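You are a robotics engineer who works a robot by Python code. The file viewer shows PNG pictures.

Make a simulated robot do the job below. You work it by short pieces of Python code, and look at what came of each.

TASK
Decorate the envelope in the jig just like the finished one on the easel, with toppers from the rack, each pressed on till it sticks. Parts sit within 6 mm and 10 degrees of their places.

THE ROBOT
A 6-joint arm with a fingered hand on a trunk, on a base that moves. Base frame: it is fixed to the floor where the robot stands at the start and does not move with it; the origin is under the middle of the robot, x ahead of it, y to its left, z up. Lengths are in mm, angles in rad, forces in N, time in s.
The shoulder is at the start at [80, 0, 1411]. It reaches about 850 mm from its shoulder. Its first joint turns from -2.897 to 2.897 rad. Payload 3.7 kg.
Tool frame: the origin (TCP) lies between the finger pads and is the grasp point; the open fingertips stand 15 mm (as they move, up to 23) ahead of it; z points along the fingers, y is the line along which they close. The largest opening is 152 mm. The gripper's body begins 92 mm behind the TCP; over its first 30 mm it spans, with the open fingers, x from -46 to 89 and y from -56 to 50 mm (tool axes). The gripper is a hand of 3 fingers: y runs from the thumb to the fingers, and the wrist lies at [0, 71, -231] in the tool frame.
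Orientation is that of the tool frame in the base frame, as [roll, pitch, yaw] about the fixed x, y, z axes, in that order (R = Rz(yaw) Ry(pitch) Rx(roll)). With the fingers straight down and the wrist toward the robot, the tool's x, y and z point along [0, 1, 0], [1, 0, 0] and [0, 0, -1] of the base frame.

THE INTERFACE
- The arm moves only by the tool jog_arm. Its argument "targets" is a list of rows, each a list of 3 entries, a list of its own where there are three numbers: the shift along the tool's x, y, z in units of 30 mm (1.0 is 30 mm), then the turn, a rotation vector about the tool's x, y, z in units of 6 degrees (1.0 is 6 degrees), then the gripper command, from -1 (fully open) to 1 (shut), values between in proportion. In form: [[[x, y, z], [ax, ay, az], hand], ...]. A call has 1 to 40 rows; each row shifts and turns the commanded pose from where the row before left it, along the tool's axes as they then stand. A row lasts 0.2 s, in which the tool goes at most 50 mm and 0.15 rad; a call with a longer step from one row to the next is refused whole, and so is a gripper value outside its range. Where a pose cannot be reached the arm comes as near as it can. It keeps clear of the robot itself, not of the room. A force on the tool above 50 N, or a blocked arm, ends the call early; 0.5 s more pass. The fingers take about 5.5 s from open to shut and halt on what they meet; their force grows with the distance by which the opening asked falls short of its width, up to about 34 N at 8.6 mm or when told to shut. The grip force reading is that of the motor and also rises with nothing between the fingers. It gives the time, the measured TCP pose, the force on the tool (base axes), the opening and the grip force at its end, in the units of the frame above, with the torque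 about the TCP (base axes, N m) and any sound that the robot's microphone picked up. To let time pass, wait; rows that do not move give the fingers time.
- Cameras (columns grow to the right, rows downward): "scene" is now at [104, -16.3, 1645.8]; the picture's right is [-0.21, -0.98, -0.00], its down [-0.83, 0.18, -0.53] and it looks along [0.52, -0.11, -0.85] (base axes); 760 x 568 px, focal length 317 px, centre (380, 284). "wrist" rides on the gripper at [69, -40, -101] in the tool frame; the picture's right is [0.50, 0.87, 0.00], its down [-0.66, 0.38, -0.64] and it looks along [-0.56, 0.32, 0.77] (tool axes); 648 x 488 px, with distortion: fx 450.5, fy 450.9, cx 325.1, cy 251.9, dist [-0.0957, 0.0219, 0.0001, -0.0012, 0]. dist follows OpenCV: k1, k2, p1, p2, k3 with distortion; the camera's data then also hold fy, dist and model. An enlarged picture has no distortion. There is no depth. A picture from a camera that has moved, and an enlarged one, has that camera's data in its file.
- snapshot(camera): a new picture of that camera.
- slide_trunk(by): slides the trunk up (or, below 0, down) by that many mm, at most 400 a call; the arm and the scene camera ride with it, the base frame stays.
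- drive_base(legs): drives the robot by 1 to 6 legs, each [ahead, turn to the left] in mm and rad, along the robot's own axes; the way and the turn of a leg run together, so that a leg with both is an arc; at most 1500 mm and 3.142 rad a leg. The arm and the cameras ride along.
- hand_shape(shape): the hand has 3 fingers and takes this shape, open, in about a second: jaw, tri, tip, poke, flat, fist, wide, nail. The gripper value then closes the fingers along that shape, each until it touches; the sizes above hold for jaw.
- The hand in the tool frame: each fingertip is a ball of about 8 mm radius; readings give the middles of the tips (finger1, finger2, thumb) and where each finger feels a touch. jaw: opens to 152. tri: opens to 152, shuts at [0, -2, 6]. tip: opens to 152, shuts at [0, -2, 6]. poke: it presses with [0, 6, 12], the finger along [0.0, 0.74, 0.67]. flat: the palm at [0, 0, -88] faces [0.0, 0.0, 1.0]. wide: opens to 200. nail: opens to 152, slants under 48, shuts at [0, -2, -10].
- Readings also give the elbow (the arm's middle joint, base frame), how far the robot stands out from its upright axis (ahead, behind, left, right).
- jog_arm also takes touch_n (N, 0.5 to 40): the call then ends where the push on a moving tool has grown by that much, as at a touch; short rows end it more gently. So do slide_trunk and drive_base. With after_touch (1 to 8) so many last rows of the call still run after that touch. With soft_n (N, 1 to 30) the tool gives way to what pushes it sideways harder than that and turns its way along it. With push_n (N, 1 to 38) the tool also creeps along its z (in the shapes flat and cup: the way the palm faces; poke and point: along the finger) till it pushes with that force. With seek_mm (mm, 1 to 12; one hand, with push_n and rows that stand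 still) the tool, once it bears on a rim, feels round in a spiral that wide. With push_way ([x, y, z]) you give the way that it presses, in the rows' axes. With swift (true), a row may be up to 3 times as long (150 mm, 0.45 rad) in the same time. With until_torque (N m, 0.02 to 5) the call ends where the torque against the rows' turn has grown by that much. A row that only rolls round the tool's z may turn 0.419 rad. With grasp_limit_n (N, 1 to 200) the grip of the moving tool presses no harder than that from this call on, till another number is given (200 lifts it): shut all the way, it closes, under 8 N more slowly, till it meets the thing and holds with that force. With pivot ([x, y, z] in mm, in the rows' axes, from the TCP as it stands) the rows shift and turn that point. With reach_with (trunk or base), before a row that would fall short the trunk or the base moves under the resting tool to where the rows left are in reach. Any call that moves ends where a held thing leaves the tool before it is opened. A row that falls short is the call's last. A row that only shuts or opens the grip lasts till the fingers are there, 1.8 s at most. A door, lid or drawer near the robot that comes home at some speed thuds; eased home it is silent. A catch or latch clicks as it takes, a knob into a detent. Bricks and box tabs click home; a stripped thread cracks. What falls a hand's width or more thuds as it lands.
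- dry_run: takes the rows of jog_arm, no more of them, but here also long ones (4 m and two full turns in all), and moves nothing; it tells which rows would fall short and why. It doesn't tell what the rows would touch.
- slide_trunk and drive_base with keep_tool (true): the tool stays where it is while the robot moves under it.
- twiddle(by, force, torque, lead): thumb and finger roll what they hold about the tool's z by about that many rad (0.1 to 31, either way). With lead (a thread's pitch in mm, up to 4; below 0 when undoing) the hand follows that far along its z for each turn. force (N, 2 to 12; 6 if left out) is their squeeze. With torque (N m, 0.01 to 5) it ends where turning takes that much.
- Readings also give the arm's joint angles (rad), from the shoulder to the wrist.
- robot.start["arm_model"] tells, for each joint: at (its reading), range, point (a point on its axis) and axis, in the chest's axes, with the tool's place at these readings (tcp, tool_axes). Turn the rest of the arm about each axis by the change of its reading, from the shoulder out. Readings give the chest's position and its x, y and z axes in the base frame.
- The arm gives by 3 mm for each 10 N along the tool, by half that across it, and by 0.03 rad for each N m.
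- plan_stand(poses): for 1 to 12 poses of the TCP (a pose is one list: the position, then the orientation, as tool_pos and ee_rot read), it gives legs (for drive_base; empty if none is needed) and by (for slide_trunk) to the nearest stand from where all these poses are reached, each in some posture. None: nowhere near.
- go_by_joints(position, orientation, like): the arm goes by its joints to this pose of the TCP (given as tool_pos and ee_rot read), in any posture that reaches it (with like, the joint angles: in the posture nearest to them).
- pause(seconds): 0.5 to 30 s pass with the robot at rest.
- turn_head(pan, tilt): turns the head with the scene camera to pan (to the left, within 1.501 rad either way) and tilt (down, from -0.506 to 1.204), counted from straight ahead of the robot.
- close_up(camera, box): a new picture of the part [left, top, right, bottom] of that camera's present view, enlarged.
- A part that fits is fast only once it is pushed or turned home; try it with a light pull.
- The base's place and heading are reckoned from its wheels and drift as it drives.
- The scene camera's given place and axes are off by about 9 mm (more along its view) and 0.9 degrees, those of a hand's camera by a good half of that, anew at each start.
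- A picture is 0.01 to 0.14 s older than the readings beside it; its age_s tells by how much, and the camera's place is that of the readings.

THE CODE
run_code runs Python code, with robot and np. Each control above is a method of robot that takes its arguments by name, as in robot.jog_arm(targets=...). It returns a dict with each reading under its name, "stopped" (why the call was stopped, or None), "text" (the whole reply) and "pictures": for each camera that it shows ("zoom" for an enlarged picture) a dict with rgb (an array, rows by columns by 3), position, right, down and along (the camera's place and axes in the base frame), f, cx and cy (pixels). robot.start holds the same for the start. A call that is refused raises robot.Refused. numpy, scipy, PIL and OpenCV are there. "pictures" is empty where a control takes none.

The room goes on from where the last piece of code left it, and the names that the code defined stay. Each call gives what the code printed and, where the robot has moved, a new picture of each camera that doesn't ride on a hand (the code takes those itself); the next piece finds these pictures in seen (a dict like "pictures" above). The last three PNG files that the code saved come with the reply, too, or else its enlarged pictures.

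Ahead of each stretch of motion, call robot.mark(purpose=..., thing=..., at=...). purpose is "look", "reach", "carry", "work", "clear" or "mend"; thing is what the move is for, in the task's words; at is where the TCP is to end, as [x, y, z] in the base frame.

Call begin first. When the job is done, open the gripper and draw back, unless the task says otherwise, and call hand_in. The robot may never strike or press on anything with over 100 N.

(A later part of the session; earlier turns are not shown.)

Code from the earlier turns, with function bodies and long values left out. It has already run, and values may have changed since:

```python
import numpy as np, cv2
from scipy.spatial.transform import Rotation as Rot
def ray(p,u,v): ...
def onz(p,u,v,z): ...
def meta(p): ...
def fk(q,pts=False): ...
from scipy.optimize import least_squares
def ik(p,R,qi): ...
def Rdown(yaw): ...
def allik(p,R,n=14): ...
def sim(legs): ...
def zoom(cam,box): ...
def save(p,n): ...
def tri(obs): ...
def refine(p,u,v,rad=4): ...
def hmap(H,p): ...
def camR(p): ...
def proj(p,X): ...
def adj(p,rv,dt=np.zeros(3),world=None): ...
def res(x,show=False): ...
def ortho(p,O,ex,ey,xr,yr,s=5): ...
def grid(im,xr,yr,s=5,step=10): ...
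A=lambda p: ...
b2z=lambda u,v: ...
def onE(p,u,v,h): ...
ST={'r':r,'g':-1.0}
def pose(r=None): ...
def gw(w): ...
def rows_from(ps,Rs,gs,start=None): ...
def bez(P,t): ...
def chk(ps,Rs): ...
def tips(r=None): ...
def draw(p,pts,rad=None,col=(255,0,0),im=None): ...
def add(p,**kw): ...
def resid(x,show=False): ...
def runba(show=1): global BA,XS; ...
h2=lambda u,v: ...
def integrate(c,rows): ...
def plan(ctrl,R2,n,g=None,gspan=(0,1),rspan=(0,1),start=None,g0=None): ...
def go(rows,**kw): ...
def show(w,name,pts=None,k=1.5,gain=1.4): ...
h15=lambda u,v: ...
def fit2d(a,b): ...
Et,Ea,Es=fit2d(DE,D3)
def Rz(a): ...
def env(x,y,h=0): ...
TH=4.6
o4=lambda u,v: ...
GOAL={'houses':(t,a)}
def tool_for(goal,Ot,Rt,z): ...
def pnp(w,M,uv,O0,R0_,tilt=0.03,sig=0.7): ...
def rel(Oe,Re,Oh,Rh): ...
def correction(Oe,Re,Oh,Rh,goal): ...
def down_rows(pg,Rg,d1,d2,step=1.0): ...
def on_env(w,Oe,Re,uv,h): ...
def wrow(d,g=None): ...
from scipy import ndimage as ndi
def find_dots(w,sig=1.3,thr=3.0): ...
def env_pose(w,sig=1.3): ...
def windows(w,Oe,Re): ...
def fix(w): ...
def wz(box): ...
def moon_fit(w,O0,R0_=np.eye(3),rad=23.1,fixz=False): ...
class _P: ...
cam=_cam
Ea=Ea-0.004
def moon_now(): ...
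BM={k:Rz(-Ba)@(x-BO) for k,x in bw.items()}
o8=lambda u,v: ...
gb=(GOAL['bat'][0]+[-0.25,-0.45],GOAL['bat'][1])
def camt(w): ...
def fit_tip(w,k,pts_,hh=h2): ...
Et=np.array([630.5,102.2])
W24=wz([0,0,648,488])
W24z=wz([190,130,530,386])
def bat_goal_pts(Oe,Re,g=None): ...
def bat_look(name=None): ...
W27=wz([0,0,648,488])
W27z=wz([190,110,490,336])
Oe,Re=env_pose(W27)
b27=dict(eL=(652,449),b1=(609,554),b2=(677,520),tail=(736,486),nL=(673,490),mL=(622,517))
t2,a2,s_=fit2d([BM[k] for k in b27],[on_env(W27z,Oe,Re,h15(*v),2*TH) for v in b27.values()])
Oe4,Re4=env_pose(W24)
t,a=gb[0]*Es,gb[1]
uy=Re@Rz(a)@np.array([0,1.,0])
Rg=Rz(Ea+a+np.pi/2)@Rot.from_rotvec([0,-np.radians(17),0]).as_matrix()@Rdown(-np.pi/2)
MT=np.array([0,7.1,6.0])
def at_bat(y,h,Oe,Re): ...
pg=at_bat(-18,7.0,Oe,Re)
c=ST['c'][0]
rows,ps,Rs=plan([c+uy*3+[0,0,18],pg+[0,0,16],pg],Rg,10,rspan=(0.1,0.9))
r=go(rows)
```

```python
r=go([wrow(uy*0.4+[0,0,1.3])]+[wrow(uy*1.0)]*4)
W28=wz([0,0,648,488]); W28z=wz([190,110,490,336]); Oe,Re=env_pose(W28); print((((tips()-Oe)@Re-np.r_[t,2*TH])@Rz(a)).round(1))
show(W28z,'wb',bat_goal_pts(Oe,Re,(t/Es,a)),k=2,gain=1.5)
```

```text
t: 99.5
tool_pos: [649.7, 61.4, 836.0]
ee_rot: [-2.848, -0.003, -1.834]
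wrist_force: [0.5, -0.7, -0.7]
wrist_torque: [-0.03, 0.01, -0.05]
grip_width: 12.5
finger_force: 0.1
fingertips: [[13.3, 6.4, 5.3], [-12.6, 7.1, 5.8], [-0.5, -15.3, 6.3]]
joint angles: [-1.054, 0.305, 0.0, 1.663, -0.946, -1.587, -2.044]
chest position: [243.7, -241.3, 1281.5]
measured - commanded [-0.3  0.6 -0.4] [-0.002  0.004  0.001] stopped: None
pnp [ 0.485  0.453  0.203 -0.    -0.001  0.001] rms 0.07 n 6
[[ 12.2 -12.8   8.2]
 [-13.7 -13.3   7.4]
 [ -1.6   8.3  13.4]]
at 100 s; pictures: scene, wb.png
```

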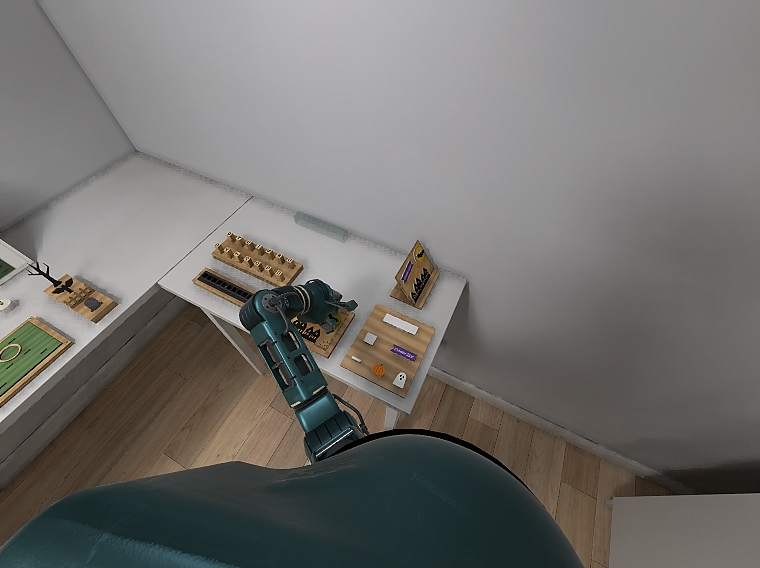

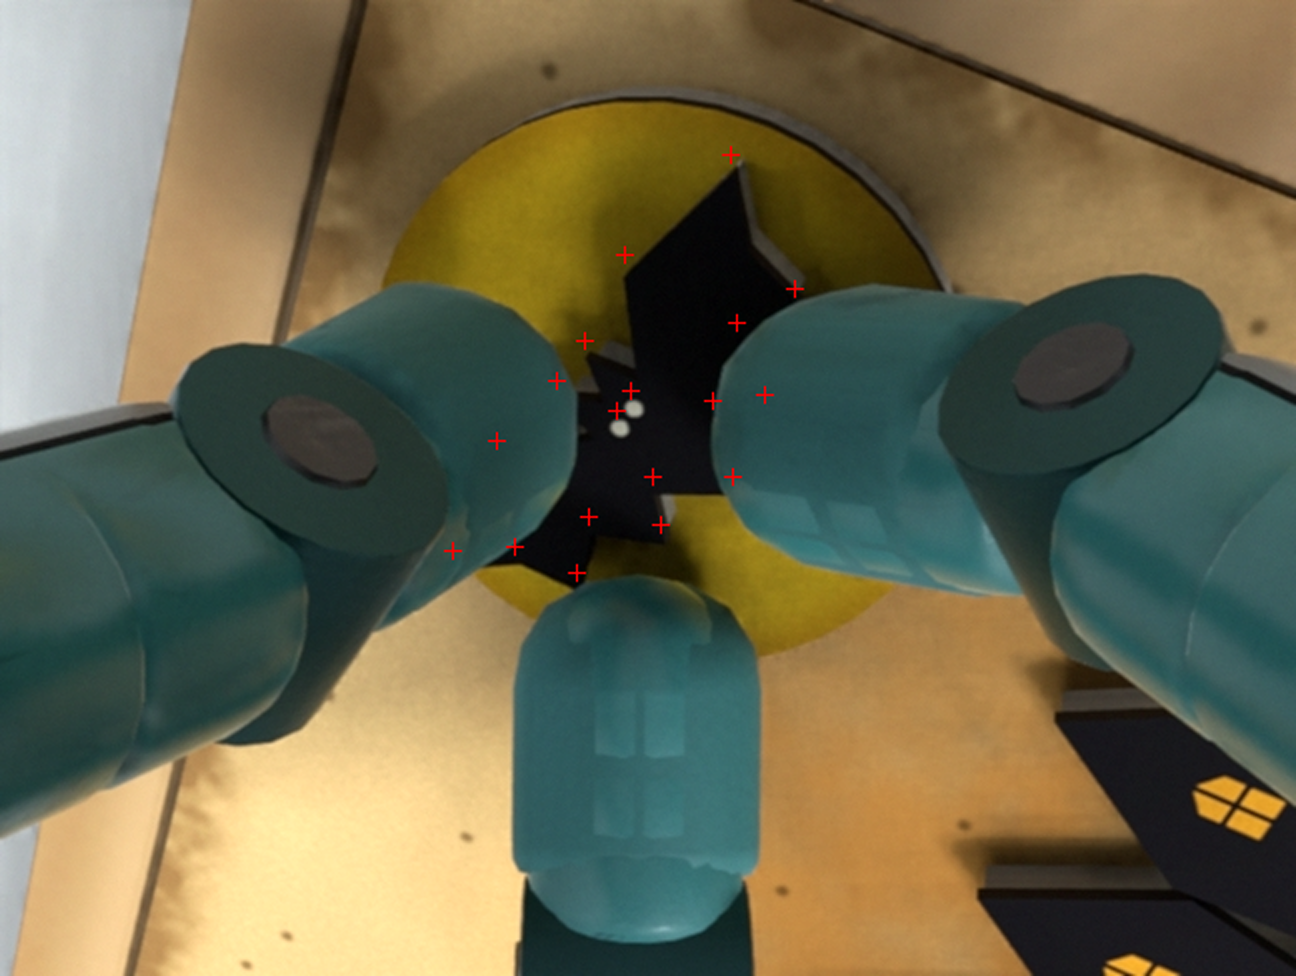

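```python
b28=dict(eL=(620,428),eR=(634,409),wR=(736,168),pR=(624,278),earR=(587,354),b2=(664,543),nL=(660,494),mL=(595,535),qL=(520,563))
t2,a2,s_=fit2d([BM[k] for k in b28],[on_env(W28z,Oe,Re,h2(*v),2*TH) for v in b28.values()]); print(t2,np.degrees(a2),s_)
c_touch=ST['c']; c=ST['c'][0]
cp=Oe+Re@(np.r_[t2,2*TH]+Rz(a2)@np.array([0,0.3,0])); p,R=pose(); d=cp-(p+R@np.array([0,10.8,16])); print(d); d[2]=4.2
pp=c+d
robot.mark(purpose='work',thing='bat topper',at=pp.tolist())
rows,ps,Rs=plan([c-uy*2+[0,0,12],pp+[0,0,8],pp],ST['c'][1],7)
r=go(rows); cpre=ST['c']
r=go([wrow([0,0,0])]*22,push_n=25,push_way=(ST['c'][1].T@np.array([0,0,-1.])).tolist())
t,a=t2,a2; T=bat_look('wa')
```

```text
[43.10607229 25.86094276] -14.254329506631045 1.0110235649611479
[12.73570867 -3.48516862  3.38792603]
t: 101.3
tool_pos: [662.1, 56.9, 839.5]
ee_rot: [-2.848, -0.003, -1.836]
wrist_force: [0.6, 0.4, 0.1]
wrist_torque: [-0.03, 0.02, 0.0]
grip_width: 12.5
finger_force: 0.0
fingertips: [[13.3, 6.4, 5.3], [-12.6, 7.1, 5.8], [-0.5, -15.3, 6.3]]
joint angles: [-1.023, 0.319, 0.0, 1.66, -0.932, -1.567, -2.066]
chest position: [243.7, -241.4, 1281.5]
measured - commanded [-0.7 -0.4 -1.1] [-0.002  0.004 -0.001] stopped: None
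t: 106.2
tool_pos: [663.1, 59.0, 837.9]
ee_rot: [-2.837, 0.013, -1.835]
wrist_force: [-0.1, -0.8, 25.5]
mean force: [-1.59, -1.15, 23.11]
wrist_torque: [0.04, 0.08, 0.01]
grip_width: 12.7
finger_force: 0.1
fingertips: [[11.8, 7.0, 5.2], [-12.2, 6.7, 6.0], [-0.5, -15.3, 6.3]]
touch: [[7.4, 9.6, 15.5], [-8.6, 10.1, 14.6], -]
joint angles: [-1.023, 0.318, 0.0, 1.642, -0.937, -1.548, -2.044]
chest position: [240.6, -243.7, 1280.6]
measured - commanded [ 0.3  1.7 -2.7] [ 0.01  -0.011  0.   ] stopped: None
pnp [ 1.134  0.188 -0.448  0.002 -0.002  0.001] rms 0.07 n 8
[[10.3, 0.5, 10.5], [-13.7, 1.2, 10.1], [-1.7, 22.2, 16.2]]
at 106 s; pictures: scene, wa.png
```

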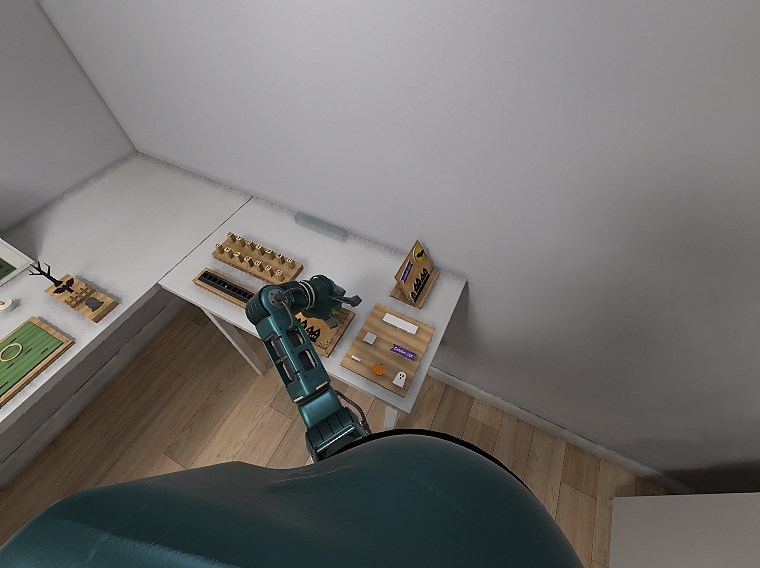

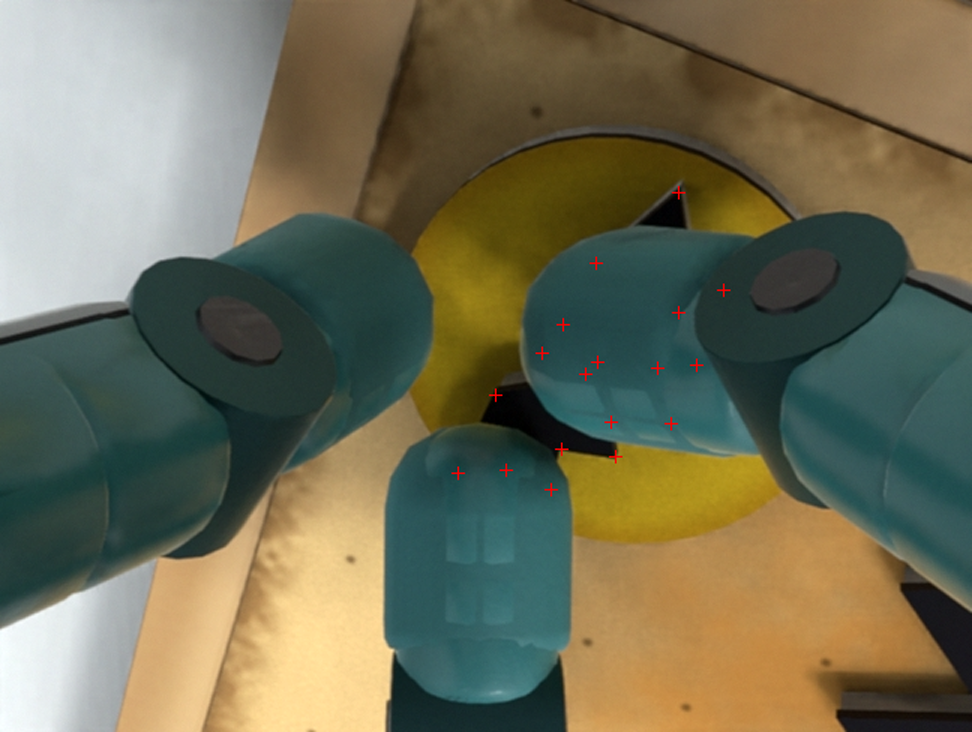

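```python
ST['c']=(cpre[0]-[0,0,12.5],cpre[1]); c=ST['c'][0]
pg=c_touch[0]-uy*3.5+[0,0,1.0]
rows,ps,Rs=plan([c+[0,0,28],pg+[0,0,10],pg],ST['c'][1],8)
r=go(rows)
def eyes(w,Oe,Re):
    g=cv2.GaussianBlur(w['rgb'].min(2).astype(float),(0,0),1); u,v=proj(cam(w),Oe+Re@np.r_[t,2*TH])[0].round().astype(int)
    q=g[v-20:v+21,u-20:u+21]; q=np.clip(q-0.6*q.max(),0,None); yy,xx=np.mgrid[-20:21,-20:21]
    return on_env(w,Oe,Re,(u+(q*xx).sum()/q.sum(),v+(q*yy).sum()/q.sum()),2*TH)
def bat_look(name=None):
    w=wz([0,0,648,488]); z_=wz([190,110,490,336]); Oe,Re=env_pose(w); T=((tips()-Oe)@Re-np.r_[t,2*TH])@Rz(a); print('tips',T.round(1).tolist(),'EYES',eyes(z_,Oe,Re).round(2))
    if name: show(z_,name,bat_goal_pts(Oe,Re,(t/Es,a)),k=1.5,gain=1.5)
    return T
O_,R_=env_pose(W28); print('before',eyes(W28z,O_,R_), (((tips(W28['st'])-O_)@R_-np.r_[t,2*TH])@Rz(a)).round(1).tolist())
T=bat_look('wa')
```

```text
t: 108.3
tool_pos: [645.8, 61.8, 835.0]
ee_rot: [-2.845, -0.003, -1.833]
wrist_force: [0.9, -0.4, 0.9]
wrist_torque: [0.01, 0.02, 0.01]
grip_width: 13.7
finger_force: 0.1
fingertips: [[12.7, 7.8, 6.6], [-12.7, 7.0, 5.9], [-0.5, -15.3, 6.3]]
touch: [[8.9, 11.1, 15.1], [-8.7, 11.5, 14.8], -]
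joint angles: [-1.063, 0.302, 0.0, 1.663, -0.949, -1.59, -2.037]
chest position: [244.3, -242.5, 1280.8]
measured - commanded [-0.9  0.1 -2.4] [-0.003  0.001  0.002] stopped: None
pnp [ 0.485  0.453  0.203 -0.    -0.001  0.001] rms 0.07 n 6
before [43.10354924 26.0788743 ] [[13.1, -11.9, 8.2], [-12.8, -12.2, 7.4], [-0.5, 9.3, 13.4]]
pnp [ 0.654  0.643 -0.324  0.007  0.007  0.002] rms 0.62 n 5
tips [[13.3, -17.0, 6.5], [-12.1, -16.2, 7.2], [0.2, 5.1, 13.6]] EYES [44.15 25.55]
at 108 s; pictures: scene, wa.png
```

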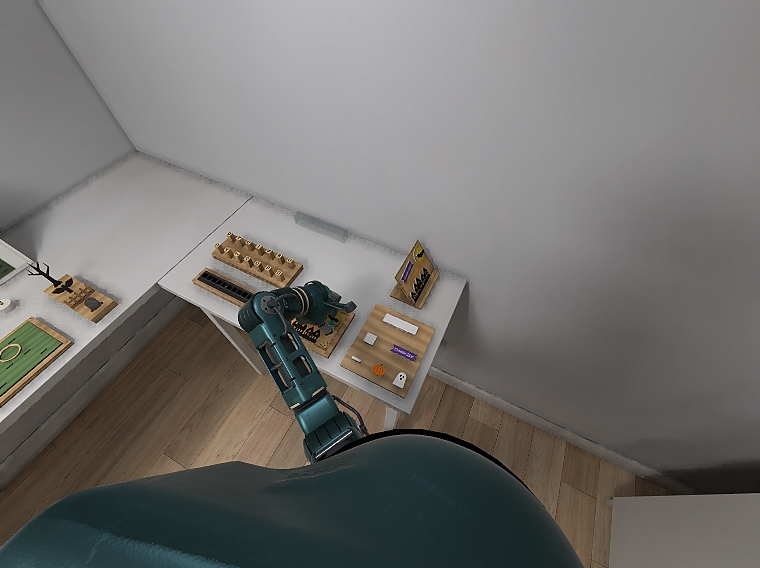

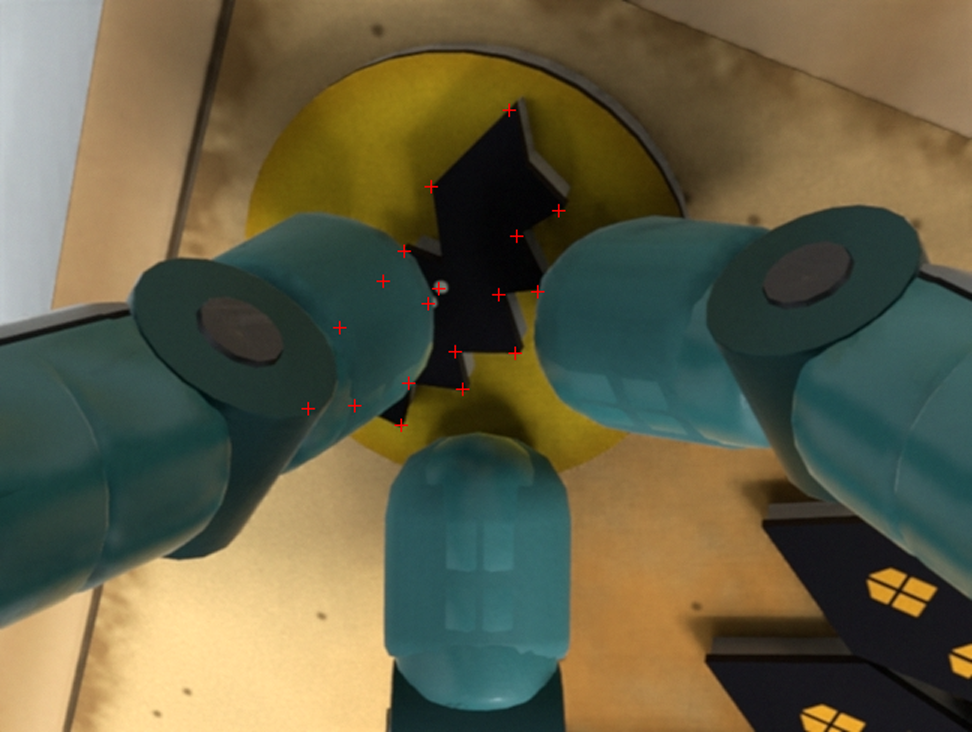

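```python
r=go([wrow(uy*0.8+[0,0,1.6]),wrow(uy*1.6),wrow(uy*1.4),wrow(uy*1.0),wrow(uy*0.9)]+[wrow([0,0,0])]*4)
T=bat_look('wb')
```

```text
t: 110.2
tool_pos: [650.6, 60.5, 834.9]
ee_rot: [-2.847, -0.004, -1.834]
wrist_force: [-0.7, 0.2, 0.1]
mean force: [-0.28, -0.17, 0.27]
wrist_torque: [0.01, -0.01, 0.02]
grip_width: 14.0
finger_force: 0.1
fingertips: [[12.7, 7.8, 6.6], [-13.0, 8.4, 6.0], [-0.5, -15.3, 6.3]]
touch: [[8.7, 6.6, 13.0], -, -]
joint angles: [-1.051, 0.307, 0.0, 1.66, -0.944, -1.581, -2.046]
chest position: [244.6, -242.4, 1280.7]
measured - commanded [-1.6  0.3 -4.1] [-0.003  0.003  0.001] stopped: None
pnp [ 0.866 -0.618 -0.419  0.    -0.003  0.   ] rms 0.11 n 6
tips [[12.2, -12.3, 6.1], [-13.5, -12.9, 6.4], [-0.9, 9.8, 13.0]] EYES [43.08 26.18]
at 110 s; pictures: scene, wb.png
```

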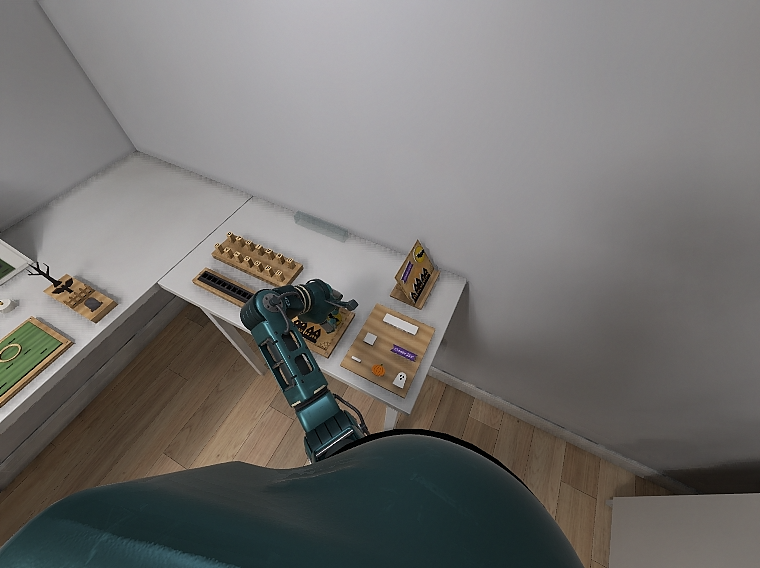

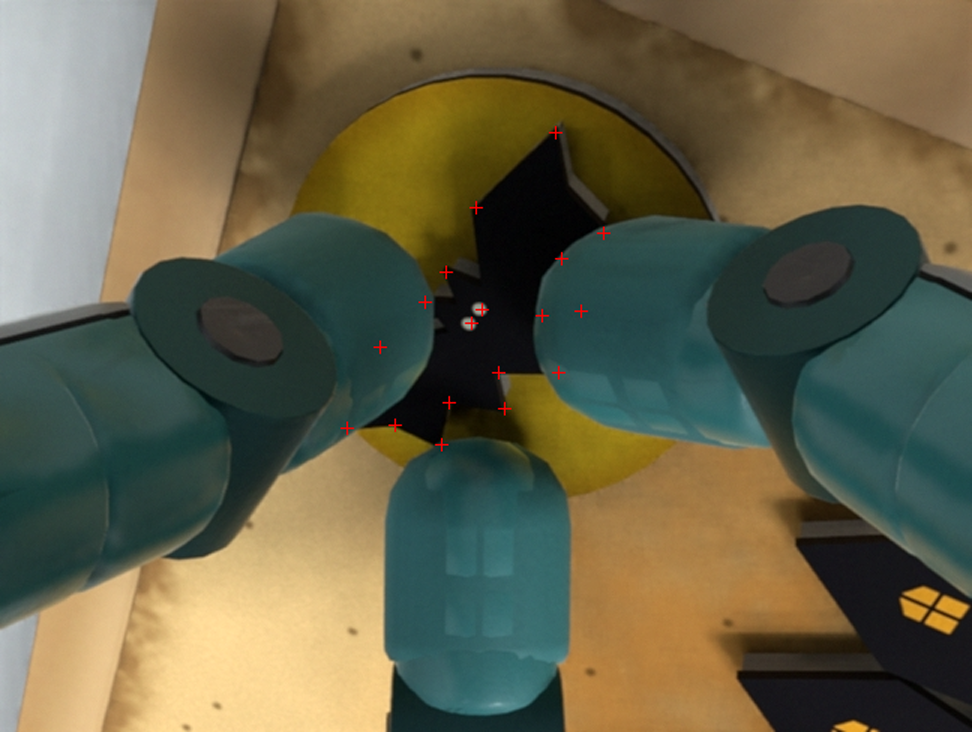

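```python
r=go([wrow(uy*0.45)]*2+[wrow([0,0,0])]*6)
T=bat_look('wb')
```

```text
t: 111.9
tool_pos: [651.1, 60.1, 834.7]
ee_rot: [-2.847, -0.004, -1.836]
wrist_force: [-1.8, 1.2, 0.5]
mean force: [-1.54, 0.82, 0.96]
wrist_torque: [0.01, 0.06, -0.01]
grip_width: 14.0
finger_force: 0.0
fingertips: [[12.7, 7.8, 6.6], [-13.0, 8.4, 6.0], [-0.5, -15.3, 6.3]]
touch: [[13.8, 4.0, 14.7], -, -]
joint angles: [-1.047, 0.307, 0.0, 1.662, -0.941, -1.58, -2.047]
chest position: [244.2, -242.1, 1280.7]
measured - commanded [-1.9  0.1 -4.3] [-0.003  0.003 -0.001] stopped: None
pnp [ 1.08  -0.702 -0.439 -0.    -0.003 -0.001] rms 0.13 n 6
tips [[12.4, -11.9, 5.9], [-13.4, -12.4, 6.1], [-0.7, 10.3, 12.7]] EYES [43.07 26.18]
at 112 s; pictures: scene, wb.png
```

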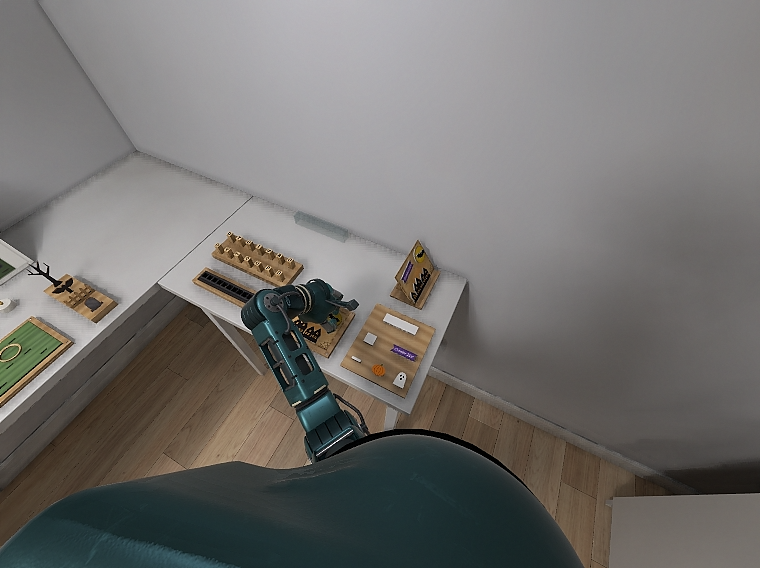

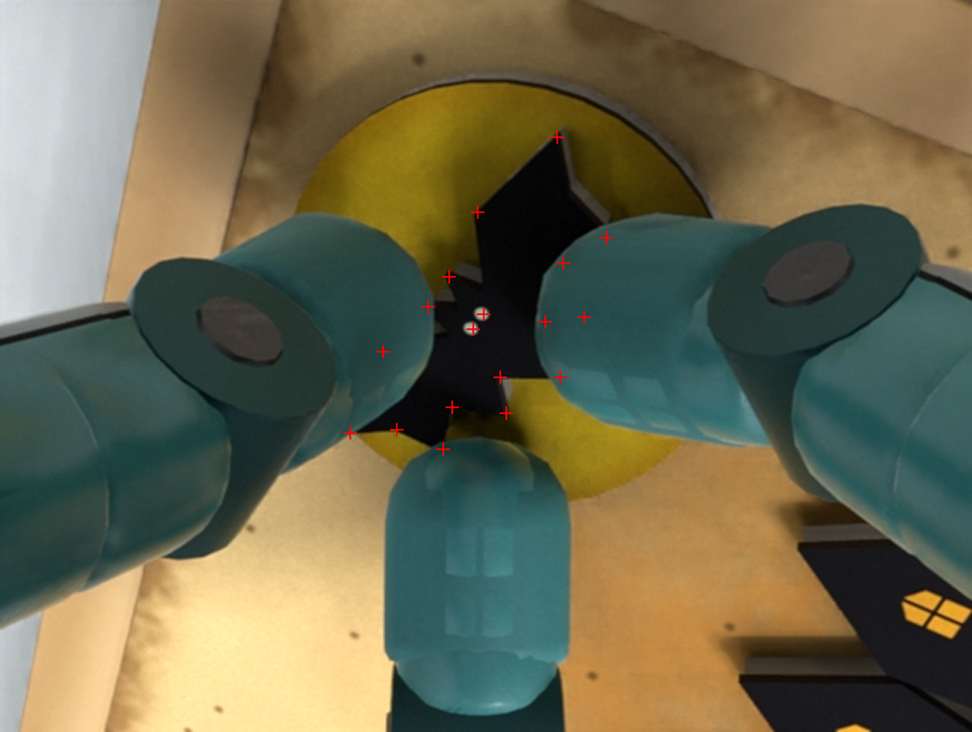

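```python
ST['c']=(ST['c'][0]+[-1.2,0.2,-4.0],Rot.from_rotvec([-0.003,0.003,0]).as_matrix()@ST['c'][1]); c=ST['c'][0]
bk=['banTL','banTR','banBL','banBR']; NO=np.mean([XS[k] for k in bk],0)+[2.1,-1.0,2.4]
v=XS['banTR']+XS['banBR']-XS['banTL']-XS['banBL']; Na=np.arctan2(v[1],v[0]); print(NO,np.degrees(Na),np.linalg.norm(v)/2)
NM=dict(TL=np.array([-31.9,9.05,0]),TR=np.array([31.9,9.05,0]),BL=np.array([-31.9,-9.05,0]),BR=np.array([31.9,-9.05,0]))
pg=NO+Rz(Na)@np.array([0.5,-6.7,0]); pg[2]=829
robot.mark(purpose='reach',thing='October 31st banner topper',at=pg.tolist())
rows,ps,Rs=plan([c-uy*12+[0,0,30],pg+[0,0,48],pg+[0,0,26],pg],Rdown(Na),16,g=gw(42),gspan=(0.2,0.7),rspan=(0.1,0.85))
d=robot.dry_run(targets=rows)['text']; print(d); print(np.round(ps).tolist())
if 'fall short: row' not in d:
    r=go(rows)
    W29=wz([130,40,548,356]); show(W29,'w29',np.array([NO+Rz(Na)@v for v in NM.values()]),k=2,gain=1.5)
```

```text
[ 650.07226586 -143.75886216  821.69067925] -90.13747684650187 63.60122193828941
every row is in reach
fingertips at the last pose, as now bent (base frame): [[637.0, -158.0, 823.0], [636.0, -132.0, 823.0], [659.0, -145.0, 823.0]]
[[651.0, 59.0, 838.0], [649.0, 55.0, 843.0], [647.0, 45.0, 848.0], [646.0, 28.0, 853.0], [645.0, 4.0, 858.0], [644.0, -23.0, 861.0], [643.0, -52.0, 863.0], [643.0, -80.0, 863.0], [643.0, -103.0, 861.0], [643.0, -121.0, 857.0], [643.0, -132.0, 853.0], [643.0, -139.0, 847.0], [643.0, -143.0, 841.0], [643.0, -144.0, 836.0], [643.0, -144.0, 832.0], [643.0, -144.0, 829.0]]
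t: 115.4
tool_pos: [642.8, -144.7, 827.9]
ee_rot: [-3.141, -0.005, -1.575]
wrist_force: [0.2, 0.0, -0.2]
wrist_torque: [-0.01, -0.01, -0.03]
grip_width: 40.6
finger_force: 0.0
fingertips: [[25.3, 14.1, 6.3], [-25.4, 13.5, 5.7], [0.1, -29.6, 5.8]]
joint angles: [-0.386, -0.01, 0.0, 2.183, -0.246, -1.515, -2.833]
chest position: [244.6, -242.5, 1280.7]
measured - commanded [-0.6 -0.5 -1.1] [-0.005 -0.001 -0.002] stopped: None
at 115 s; pictures: scene, w29.png
```

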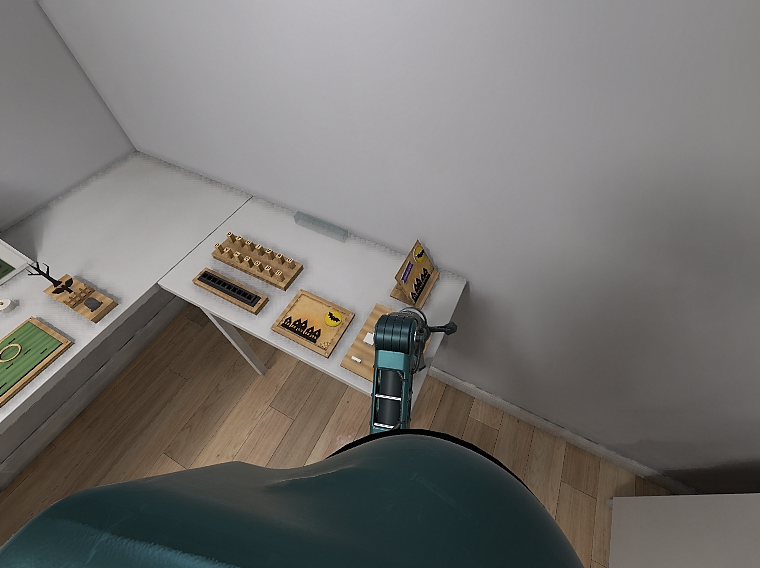

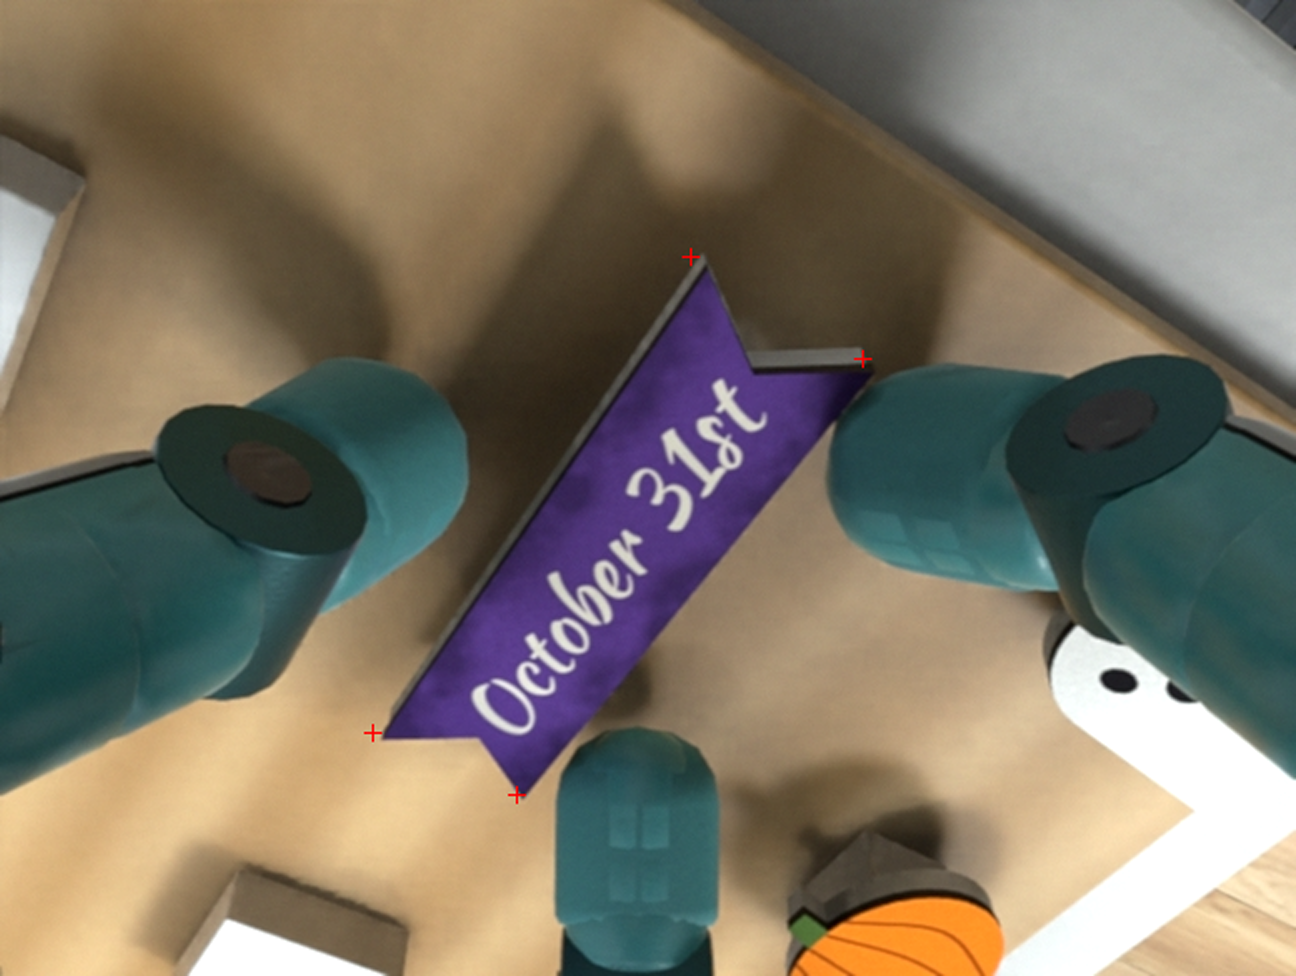

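```python
n29=dict(TL=(382,740),TR=(707,264),BL=(523,799),BR=(874,372))
On,Rn=pnp(W29,[NM[k] for k in n29],[h2(*v) for v in n29.values()],NO,Rz(Na),tilt=0.003)
for k,uv in dict(vL=(482,737),vR=(755,374)).items(): NM[k]=np.r_[on_env(W29,On,Rn,h2(*uv),0),0]
p,R=pose(); nt=R.T@(On-p); print(nt,NM)
ne=dict(TL=(108,142),TR=(487,92),BR=(504,201),BL=(126,253))
tg,ag,s_=fit2d([NM[k] for k in ne],[o4(*ne[k]) for k in ne]); print('banner',tg,np.degrees(ag),s_); GOAL['banner']=(tg,ag)
want=np.array([-0.7,-6.4,4.6]); d=R@(nt-want); print(d)
if np.linalg.norm(d)<3.5:
    r=go([wrow(d,gw(38)),wrow([0,0,0],gw(35))]+[wrow([0,0,0],gw(22))]*4,grasp_limit_n=3.5)
    W30=wz([130,40,548,356]); show(W30,'w30',None,k=2,gain=1.5)
```

```text
pnp [-1.341  0.179  0.1    0.001  0.001 -0.007] rms 0.81 n 4
[-1.17593295 -5.92286981  6.1075088 ] {'TL': array([-31.9 ,   9.05,   0.  ]), 'TR': array([31.9 ,  9.05,  0.  ]), 'BL': array([-31.9 ,  -9.05,   0.  ]), 'BR': array([31.9 , -9.05,  0.  ]), 'vL': array([-25.77161039,  -0.36201762,   0.        ]), 'vR': array([25.96357433, -0.22573501,  0.        ])}
banner [-29.52341061  31.87389171] 7.778292350324468 0.9985710752328001
[-0.47426352  0.47038588 -1.51015211]
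t: 117.5
tool_pos: [643.5, -145.9, 827.5]
ee_rot: [-3.139, -0.005, -1.575]
wrist_force: [-0.7, 1.3, 0.2]
mean force: [-0.13, 0.03, 0.08]
wrist_torque: [0.01, 0.0, -0.03]
grip_width: 26.1
finger_force: 3.8
fingertips: [[14.7, 9.0, 4.8], [-16.2, 9.0, 4.8], [-0.1, -22.5, 5.7]]
touch: [[15.2, 2.4, 5.0], [-17.0, 3.0, 5.2], [-0.3, -16.7, 6.9]]
joint angles: [-0.386, -0.01, 0.0, 2.176, -0.246, -1.506, -2.829]
chest position: [244.6, -242.4, 1280.7]
measured - commanded [ 0.6 -2.1  0. ] [-0.005 -0.003 -0.002] stopped: None
at 118 s; pictures: scene, w30.png
```

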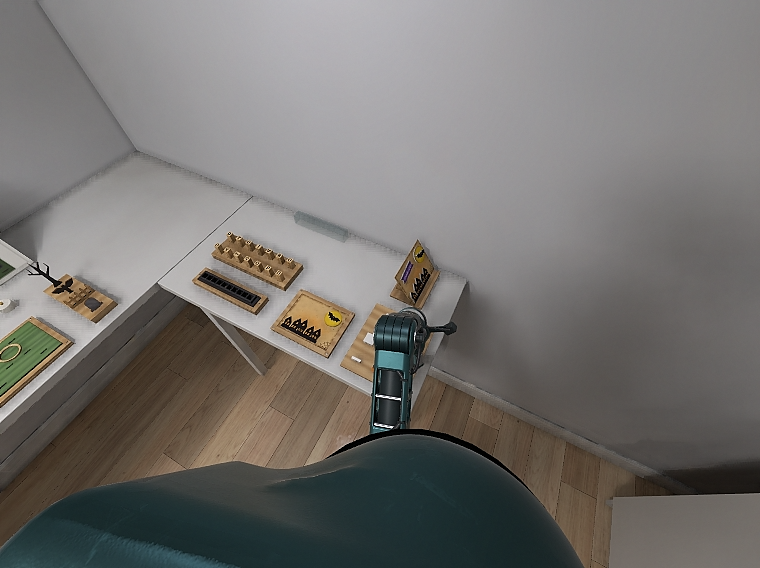

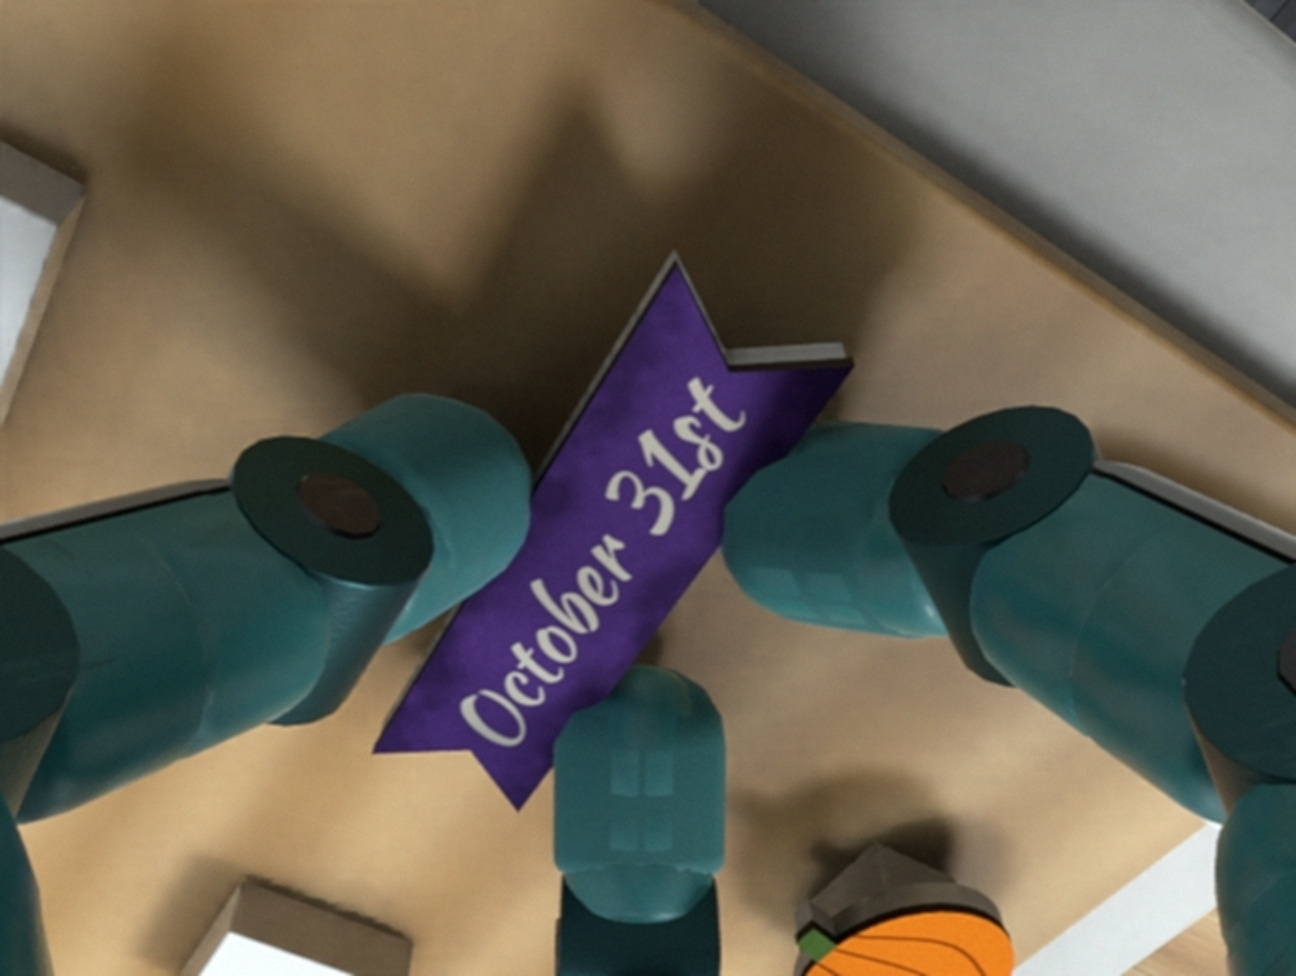

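```python
for k,uv in n29.items(): NM[k]=np.r_[on_env(W29,On,Rn,h2(*uv),0),0]
def track(w0,O0,R0_,w1,O1,R1):
    # dense alignment of the banner's printed face from picture w0 to w1
    gx,gy=np.meshgrid(np.arange(-25,25,.25),np.arange(-6,6,.25)); M=np.c_[gx.ravel(),gy.ravel(),np.zeros(gx.size)]
    def samp(w,X,sg):
        g=cv2.GaussianBlur(w['rgb'][...,1].astype(float),(0,0),sg); uv=proj(cam(w),X); v=ndi.map_coordinates(g,[uv[:,1],uv[:,0]],order=1); return (v-v.mean())/v.std()
    x=np.zeros(6)
    for sg in (2.5,1):
        ref=samp(w0,M@R0_.T+O0,sg)
        s=least_squares(lambda x:samp(w1,M@(Rot.from_rotvec(x[3:]*0.02).as_matrix()@R1).T+O1+x[:3],sg)-ref,x,max_nfev=25); x=s.x
    return O1+x[:3],Rot.from_rotvec(x[3:]*0.02).as_matrix()@R1
n30=dict(TL=(372,753),TR=(676,261),BL=(518,811),BR=(854,366),vL=(471,750),vR=(729,371))
On2,Rn2=pnp(W30,[NM[k] for k in n30],[h2(*v) for v in n30.values()],On,Rn,tilt=0.3)
p,R=pose(); Ot=R.T@(On2-p); Rt=R.T@Rn2; print(Ot,Rt.round(3)); print('tips in banner frame',((tips()-On2)@Rn2).round(1))
O3,R3=track(W29,On,Rn,W30,On2,Rn2); print(R.T@(O3-p),(R.T@R3).round(3))
```

```text
pnp [ 2.684 -1.354  2.265 -0.002  0.01   0.036] rms 0.41 n 6
[-1.0170323  -7.90264674  3.46050386] [[ 1.    -0.031  0.004]
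 [-0.031 -0.999 -0.013]
 [ 0.005  0.013 -1.   ]]
tips in banner frame [[ 15.2 -17.4  -1.5]
 [-15.7 -16.4  -1.6]
 [  1.4  14.6  -2. ]]
[-1.05004686 -7.81806414  3.5674498 ] [[ 0.999 -0.032  0.006]
 [-0.032 -0.999 -0.022]
 [ 0.007  0.022 -1.   ]]
at 118 s; pictures: none, as the robot has not moved
```

```python
ST['c']=(ST['c'][0]+[0,-0.6,-0.5],Rot.from_rotvec([-0.004,-0.002,-0.002]).as_matrix()@ST['c'][1]); c=ST['c'][0]
Et=Et+[0.9,0]; ZENV=810.6
pg,Rg=tool_for(GOAL['banner'],Ot,Rt,836)
robot.mark(purpose='carry',thing='October 31st banner topper',at=[pg[0],pg[1],827.])
rows,ps,Rs=plan([c+[0,0,36],c+[0,0,46],pg+[0,0,48],pg],Rg,19,rspan=(0.15,0.95))
d=robot.dry_run(targets=rows)['text']; print(d)
if 'fall short: row' not in d:
    r=go(rows)
    W31=wz([0,0,648,488]); W31z=wz([130,40,548,356]); show(W31,'w31',None,k=1.5,gain=1.2)
    if not r['stopped']:
        Oe,Re=env_pose(W31); p,R=pose(); On3,Rn3=track(W29,On,Rn,W31z,p+R@Ot,R@Rt); print(R.T@(On3-p),(R.T@Rn3).round(3))
        tt,aa=rel(Oe,Re,On3,Rn3); print(tt,np.degrees(aa),'tcp',Re.T@(p-Oe))
```

```text
every row is in reach
fingertips at the last pose, as now bent (base frame): [[648.0, 114.0, 832.0], [645.0, 145.0, 832.0], [678.0, 132.0, 831.0]]
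t: 121.8
tool_pos: [656.0, 129.8, 836.3]
ee_rot: [3.142, 0.007, -1.47]
wrist_force: [0.6, -0.7, 0.9]
wrist_torque: [0.04, -0.01, 0.04]
grip_width: 26.5
finger_force: 3.4
fingertips: [[14.7, 9.0, 4.8], [-17.8, 10.0, 4.7], [-0.1, -22.5, 5.7]]
touch: [[15.4, 1.0, 5.0], [-16.8, 2.9, 5.1], [-0.2, -15.9, 6.1]]
joint angles: [-0.955, 0.496, 0.0, 1.475, -0.503, -1.475, -2.374]
chest position: [244.6, -242.3, 1280.7]
measured - commanded [ 0.2 -0.1  0.3] [0.007 0.    0.003] stopped: None
pnp [ 1.083 -0.646 -0.276  0.002  0.002  0.001] rms 0.25 n 11
[-0.82333077 -7.91051053  3.28128459] [[ 0.999 -0.033 -0.012]
 [-0.034 -0.999 -0.018]
 [-0.011  0.019 -1.   ]]
[-30.08384279  31.10642149  22.11135091] 7.978992586215246 tcp [-28.41441369  23.32056855  25.36932261]
at 122 s; pictures: scene, w31.png
```

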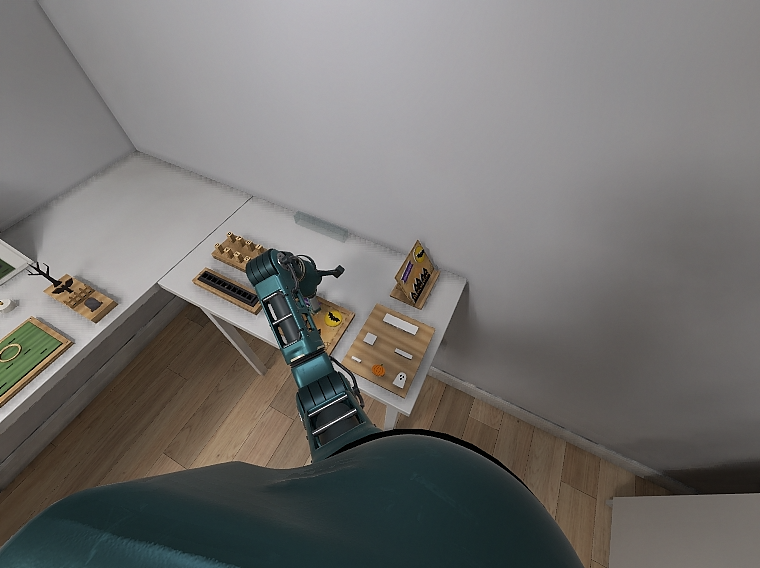

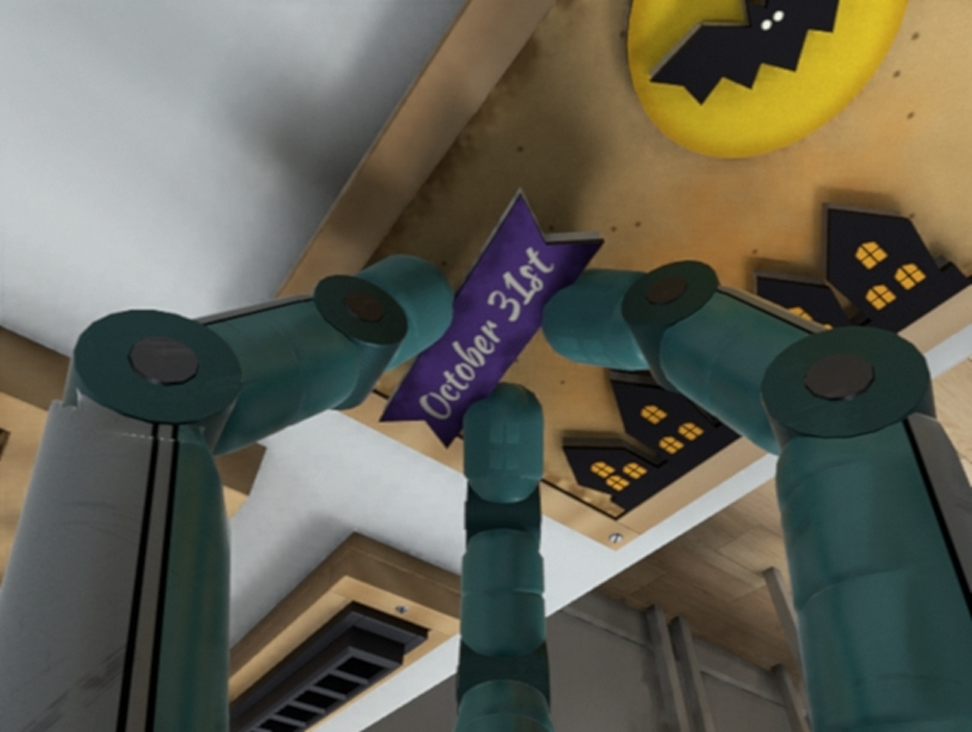

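```python
rows,ps,Rs=plan([ST['c'][0]+[1.7,-0.4,-8.8]],ST['c'][1],5)
r=go(rows)
robot.mark(purpose='clear',thing='October 31st banner topper',at=pose()[0].tolist())
r=go([wrow([0,0,0],gw(w_)) for w_ in (29,35,40,40)])
W32=wz([0,0,648,488]); W32z=wz([130,40,548,356]); Oe,Re=env_pose(W32)
def ban_pts(Oe,Re,g): return np.array([Oe+Re@(np.r_[g[0],TH]+Rz(g[1])@v) for v in NM.values()])
show(W32z,'w32',ban_pts(Oe,Re,(GOAL['banner'][0]*Es,GOAL['banner'][1])),k=2,gain=1.3); print('tcp',Re.T@(pose()[0]-Oe))
```

```text
t: 123.3
tool_pos: [657.6, 128.8, 828.3]
ee_rot: [3.142, 0.007, -1.47]
wrist_force: [0.6, 0.4, 0.2]
wrist_torque: [-0.02, 0.02, -0.02]
grip_width: 26.3
finger_force: 4.0
fingertips: [[14.7, 9.0, 4.8], [-15.3, 9.1, 5.1], [-0.1, -22.5, 5.7]]
touch: [[15.0, 2.3, 5.0], [-16.7, 3.3, 4.8], [0.5, -16.2, 6.1]]
joint angles: [-0.951, 0.49, 0.0, 1.45, -0.503, -1.447, -2.361]
chest position: [244.6, -242.2, 1280.7]
measured - commanded [ 0.1 -0.7  1.1] [0.007 0.    0.003] stopped: None
t: 124.8
tool_pos: [657.7, 128.8, 828.5]
ee_rot: [3.142, 0.007, -1.47]
wrist_force: [-0.1, 0.4, -0.2]
mean force: [0.02, 0.11, -0.07]
wrist_torque: [-0.01, 0.01, -0.01]
grip_width: 38.9
finger_force: 0.1
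fingertips: [[23.6, 13.8, 6.1], [-24.3, 13.3, 6.0], [0.6, -28.4, 6.4]]
joint angles: [-0.951, 0.49, 0.0, 1.45, -0.503, -1.447, -2.361]
chest position: [244.7, -242.3, 1280.7]
measured - commanded [ 0.2 -0.7  1.3] [0.007 0.    0.003] stopped: None
pnp [ 0.861 -1.286  0.343  0.002  0.007  0.002] rms 0.45 n 7
tcp [-28.02816906  25.21310906  17.06100738]
at 125 s; pictures: scene, w32.png
```

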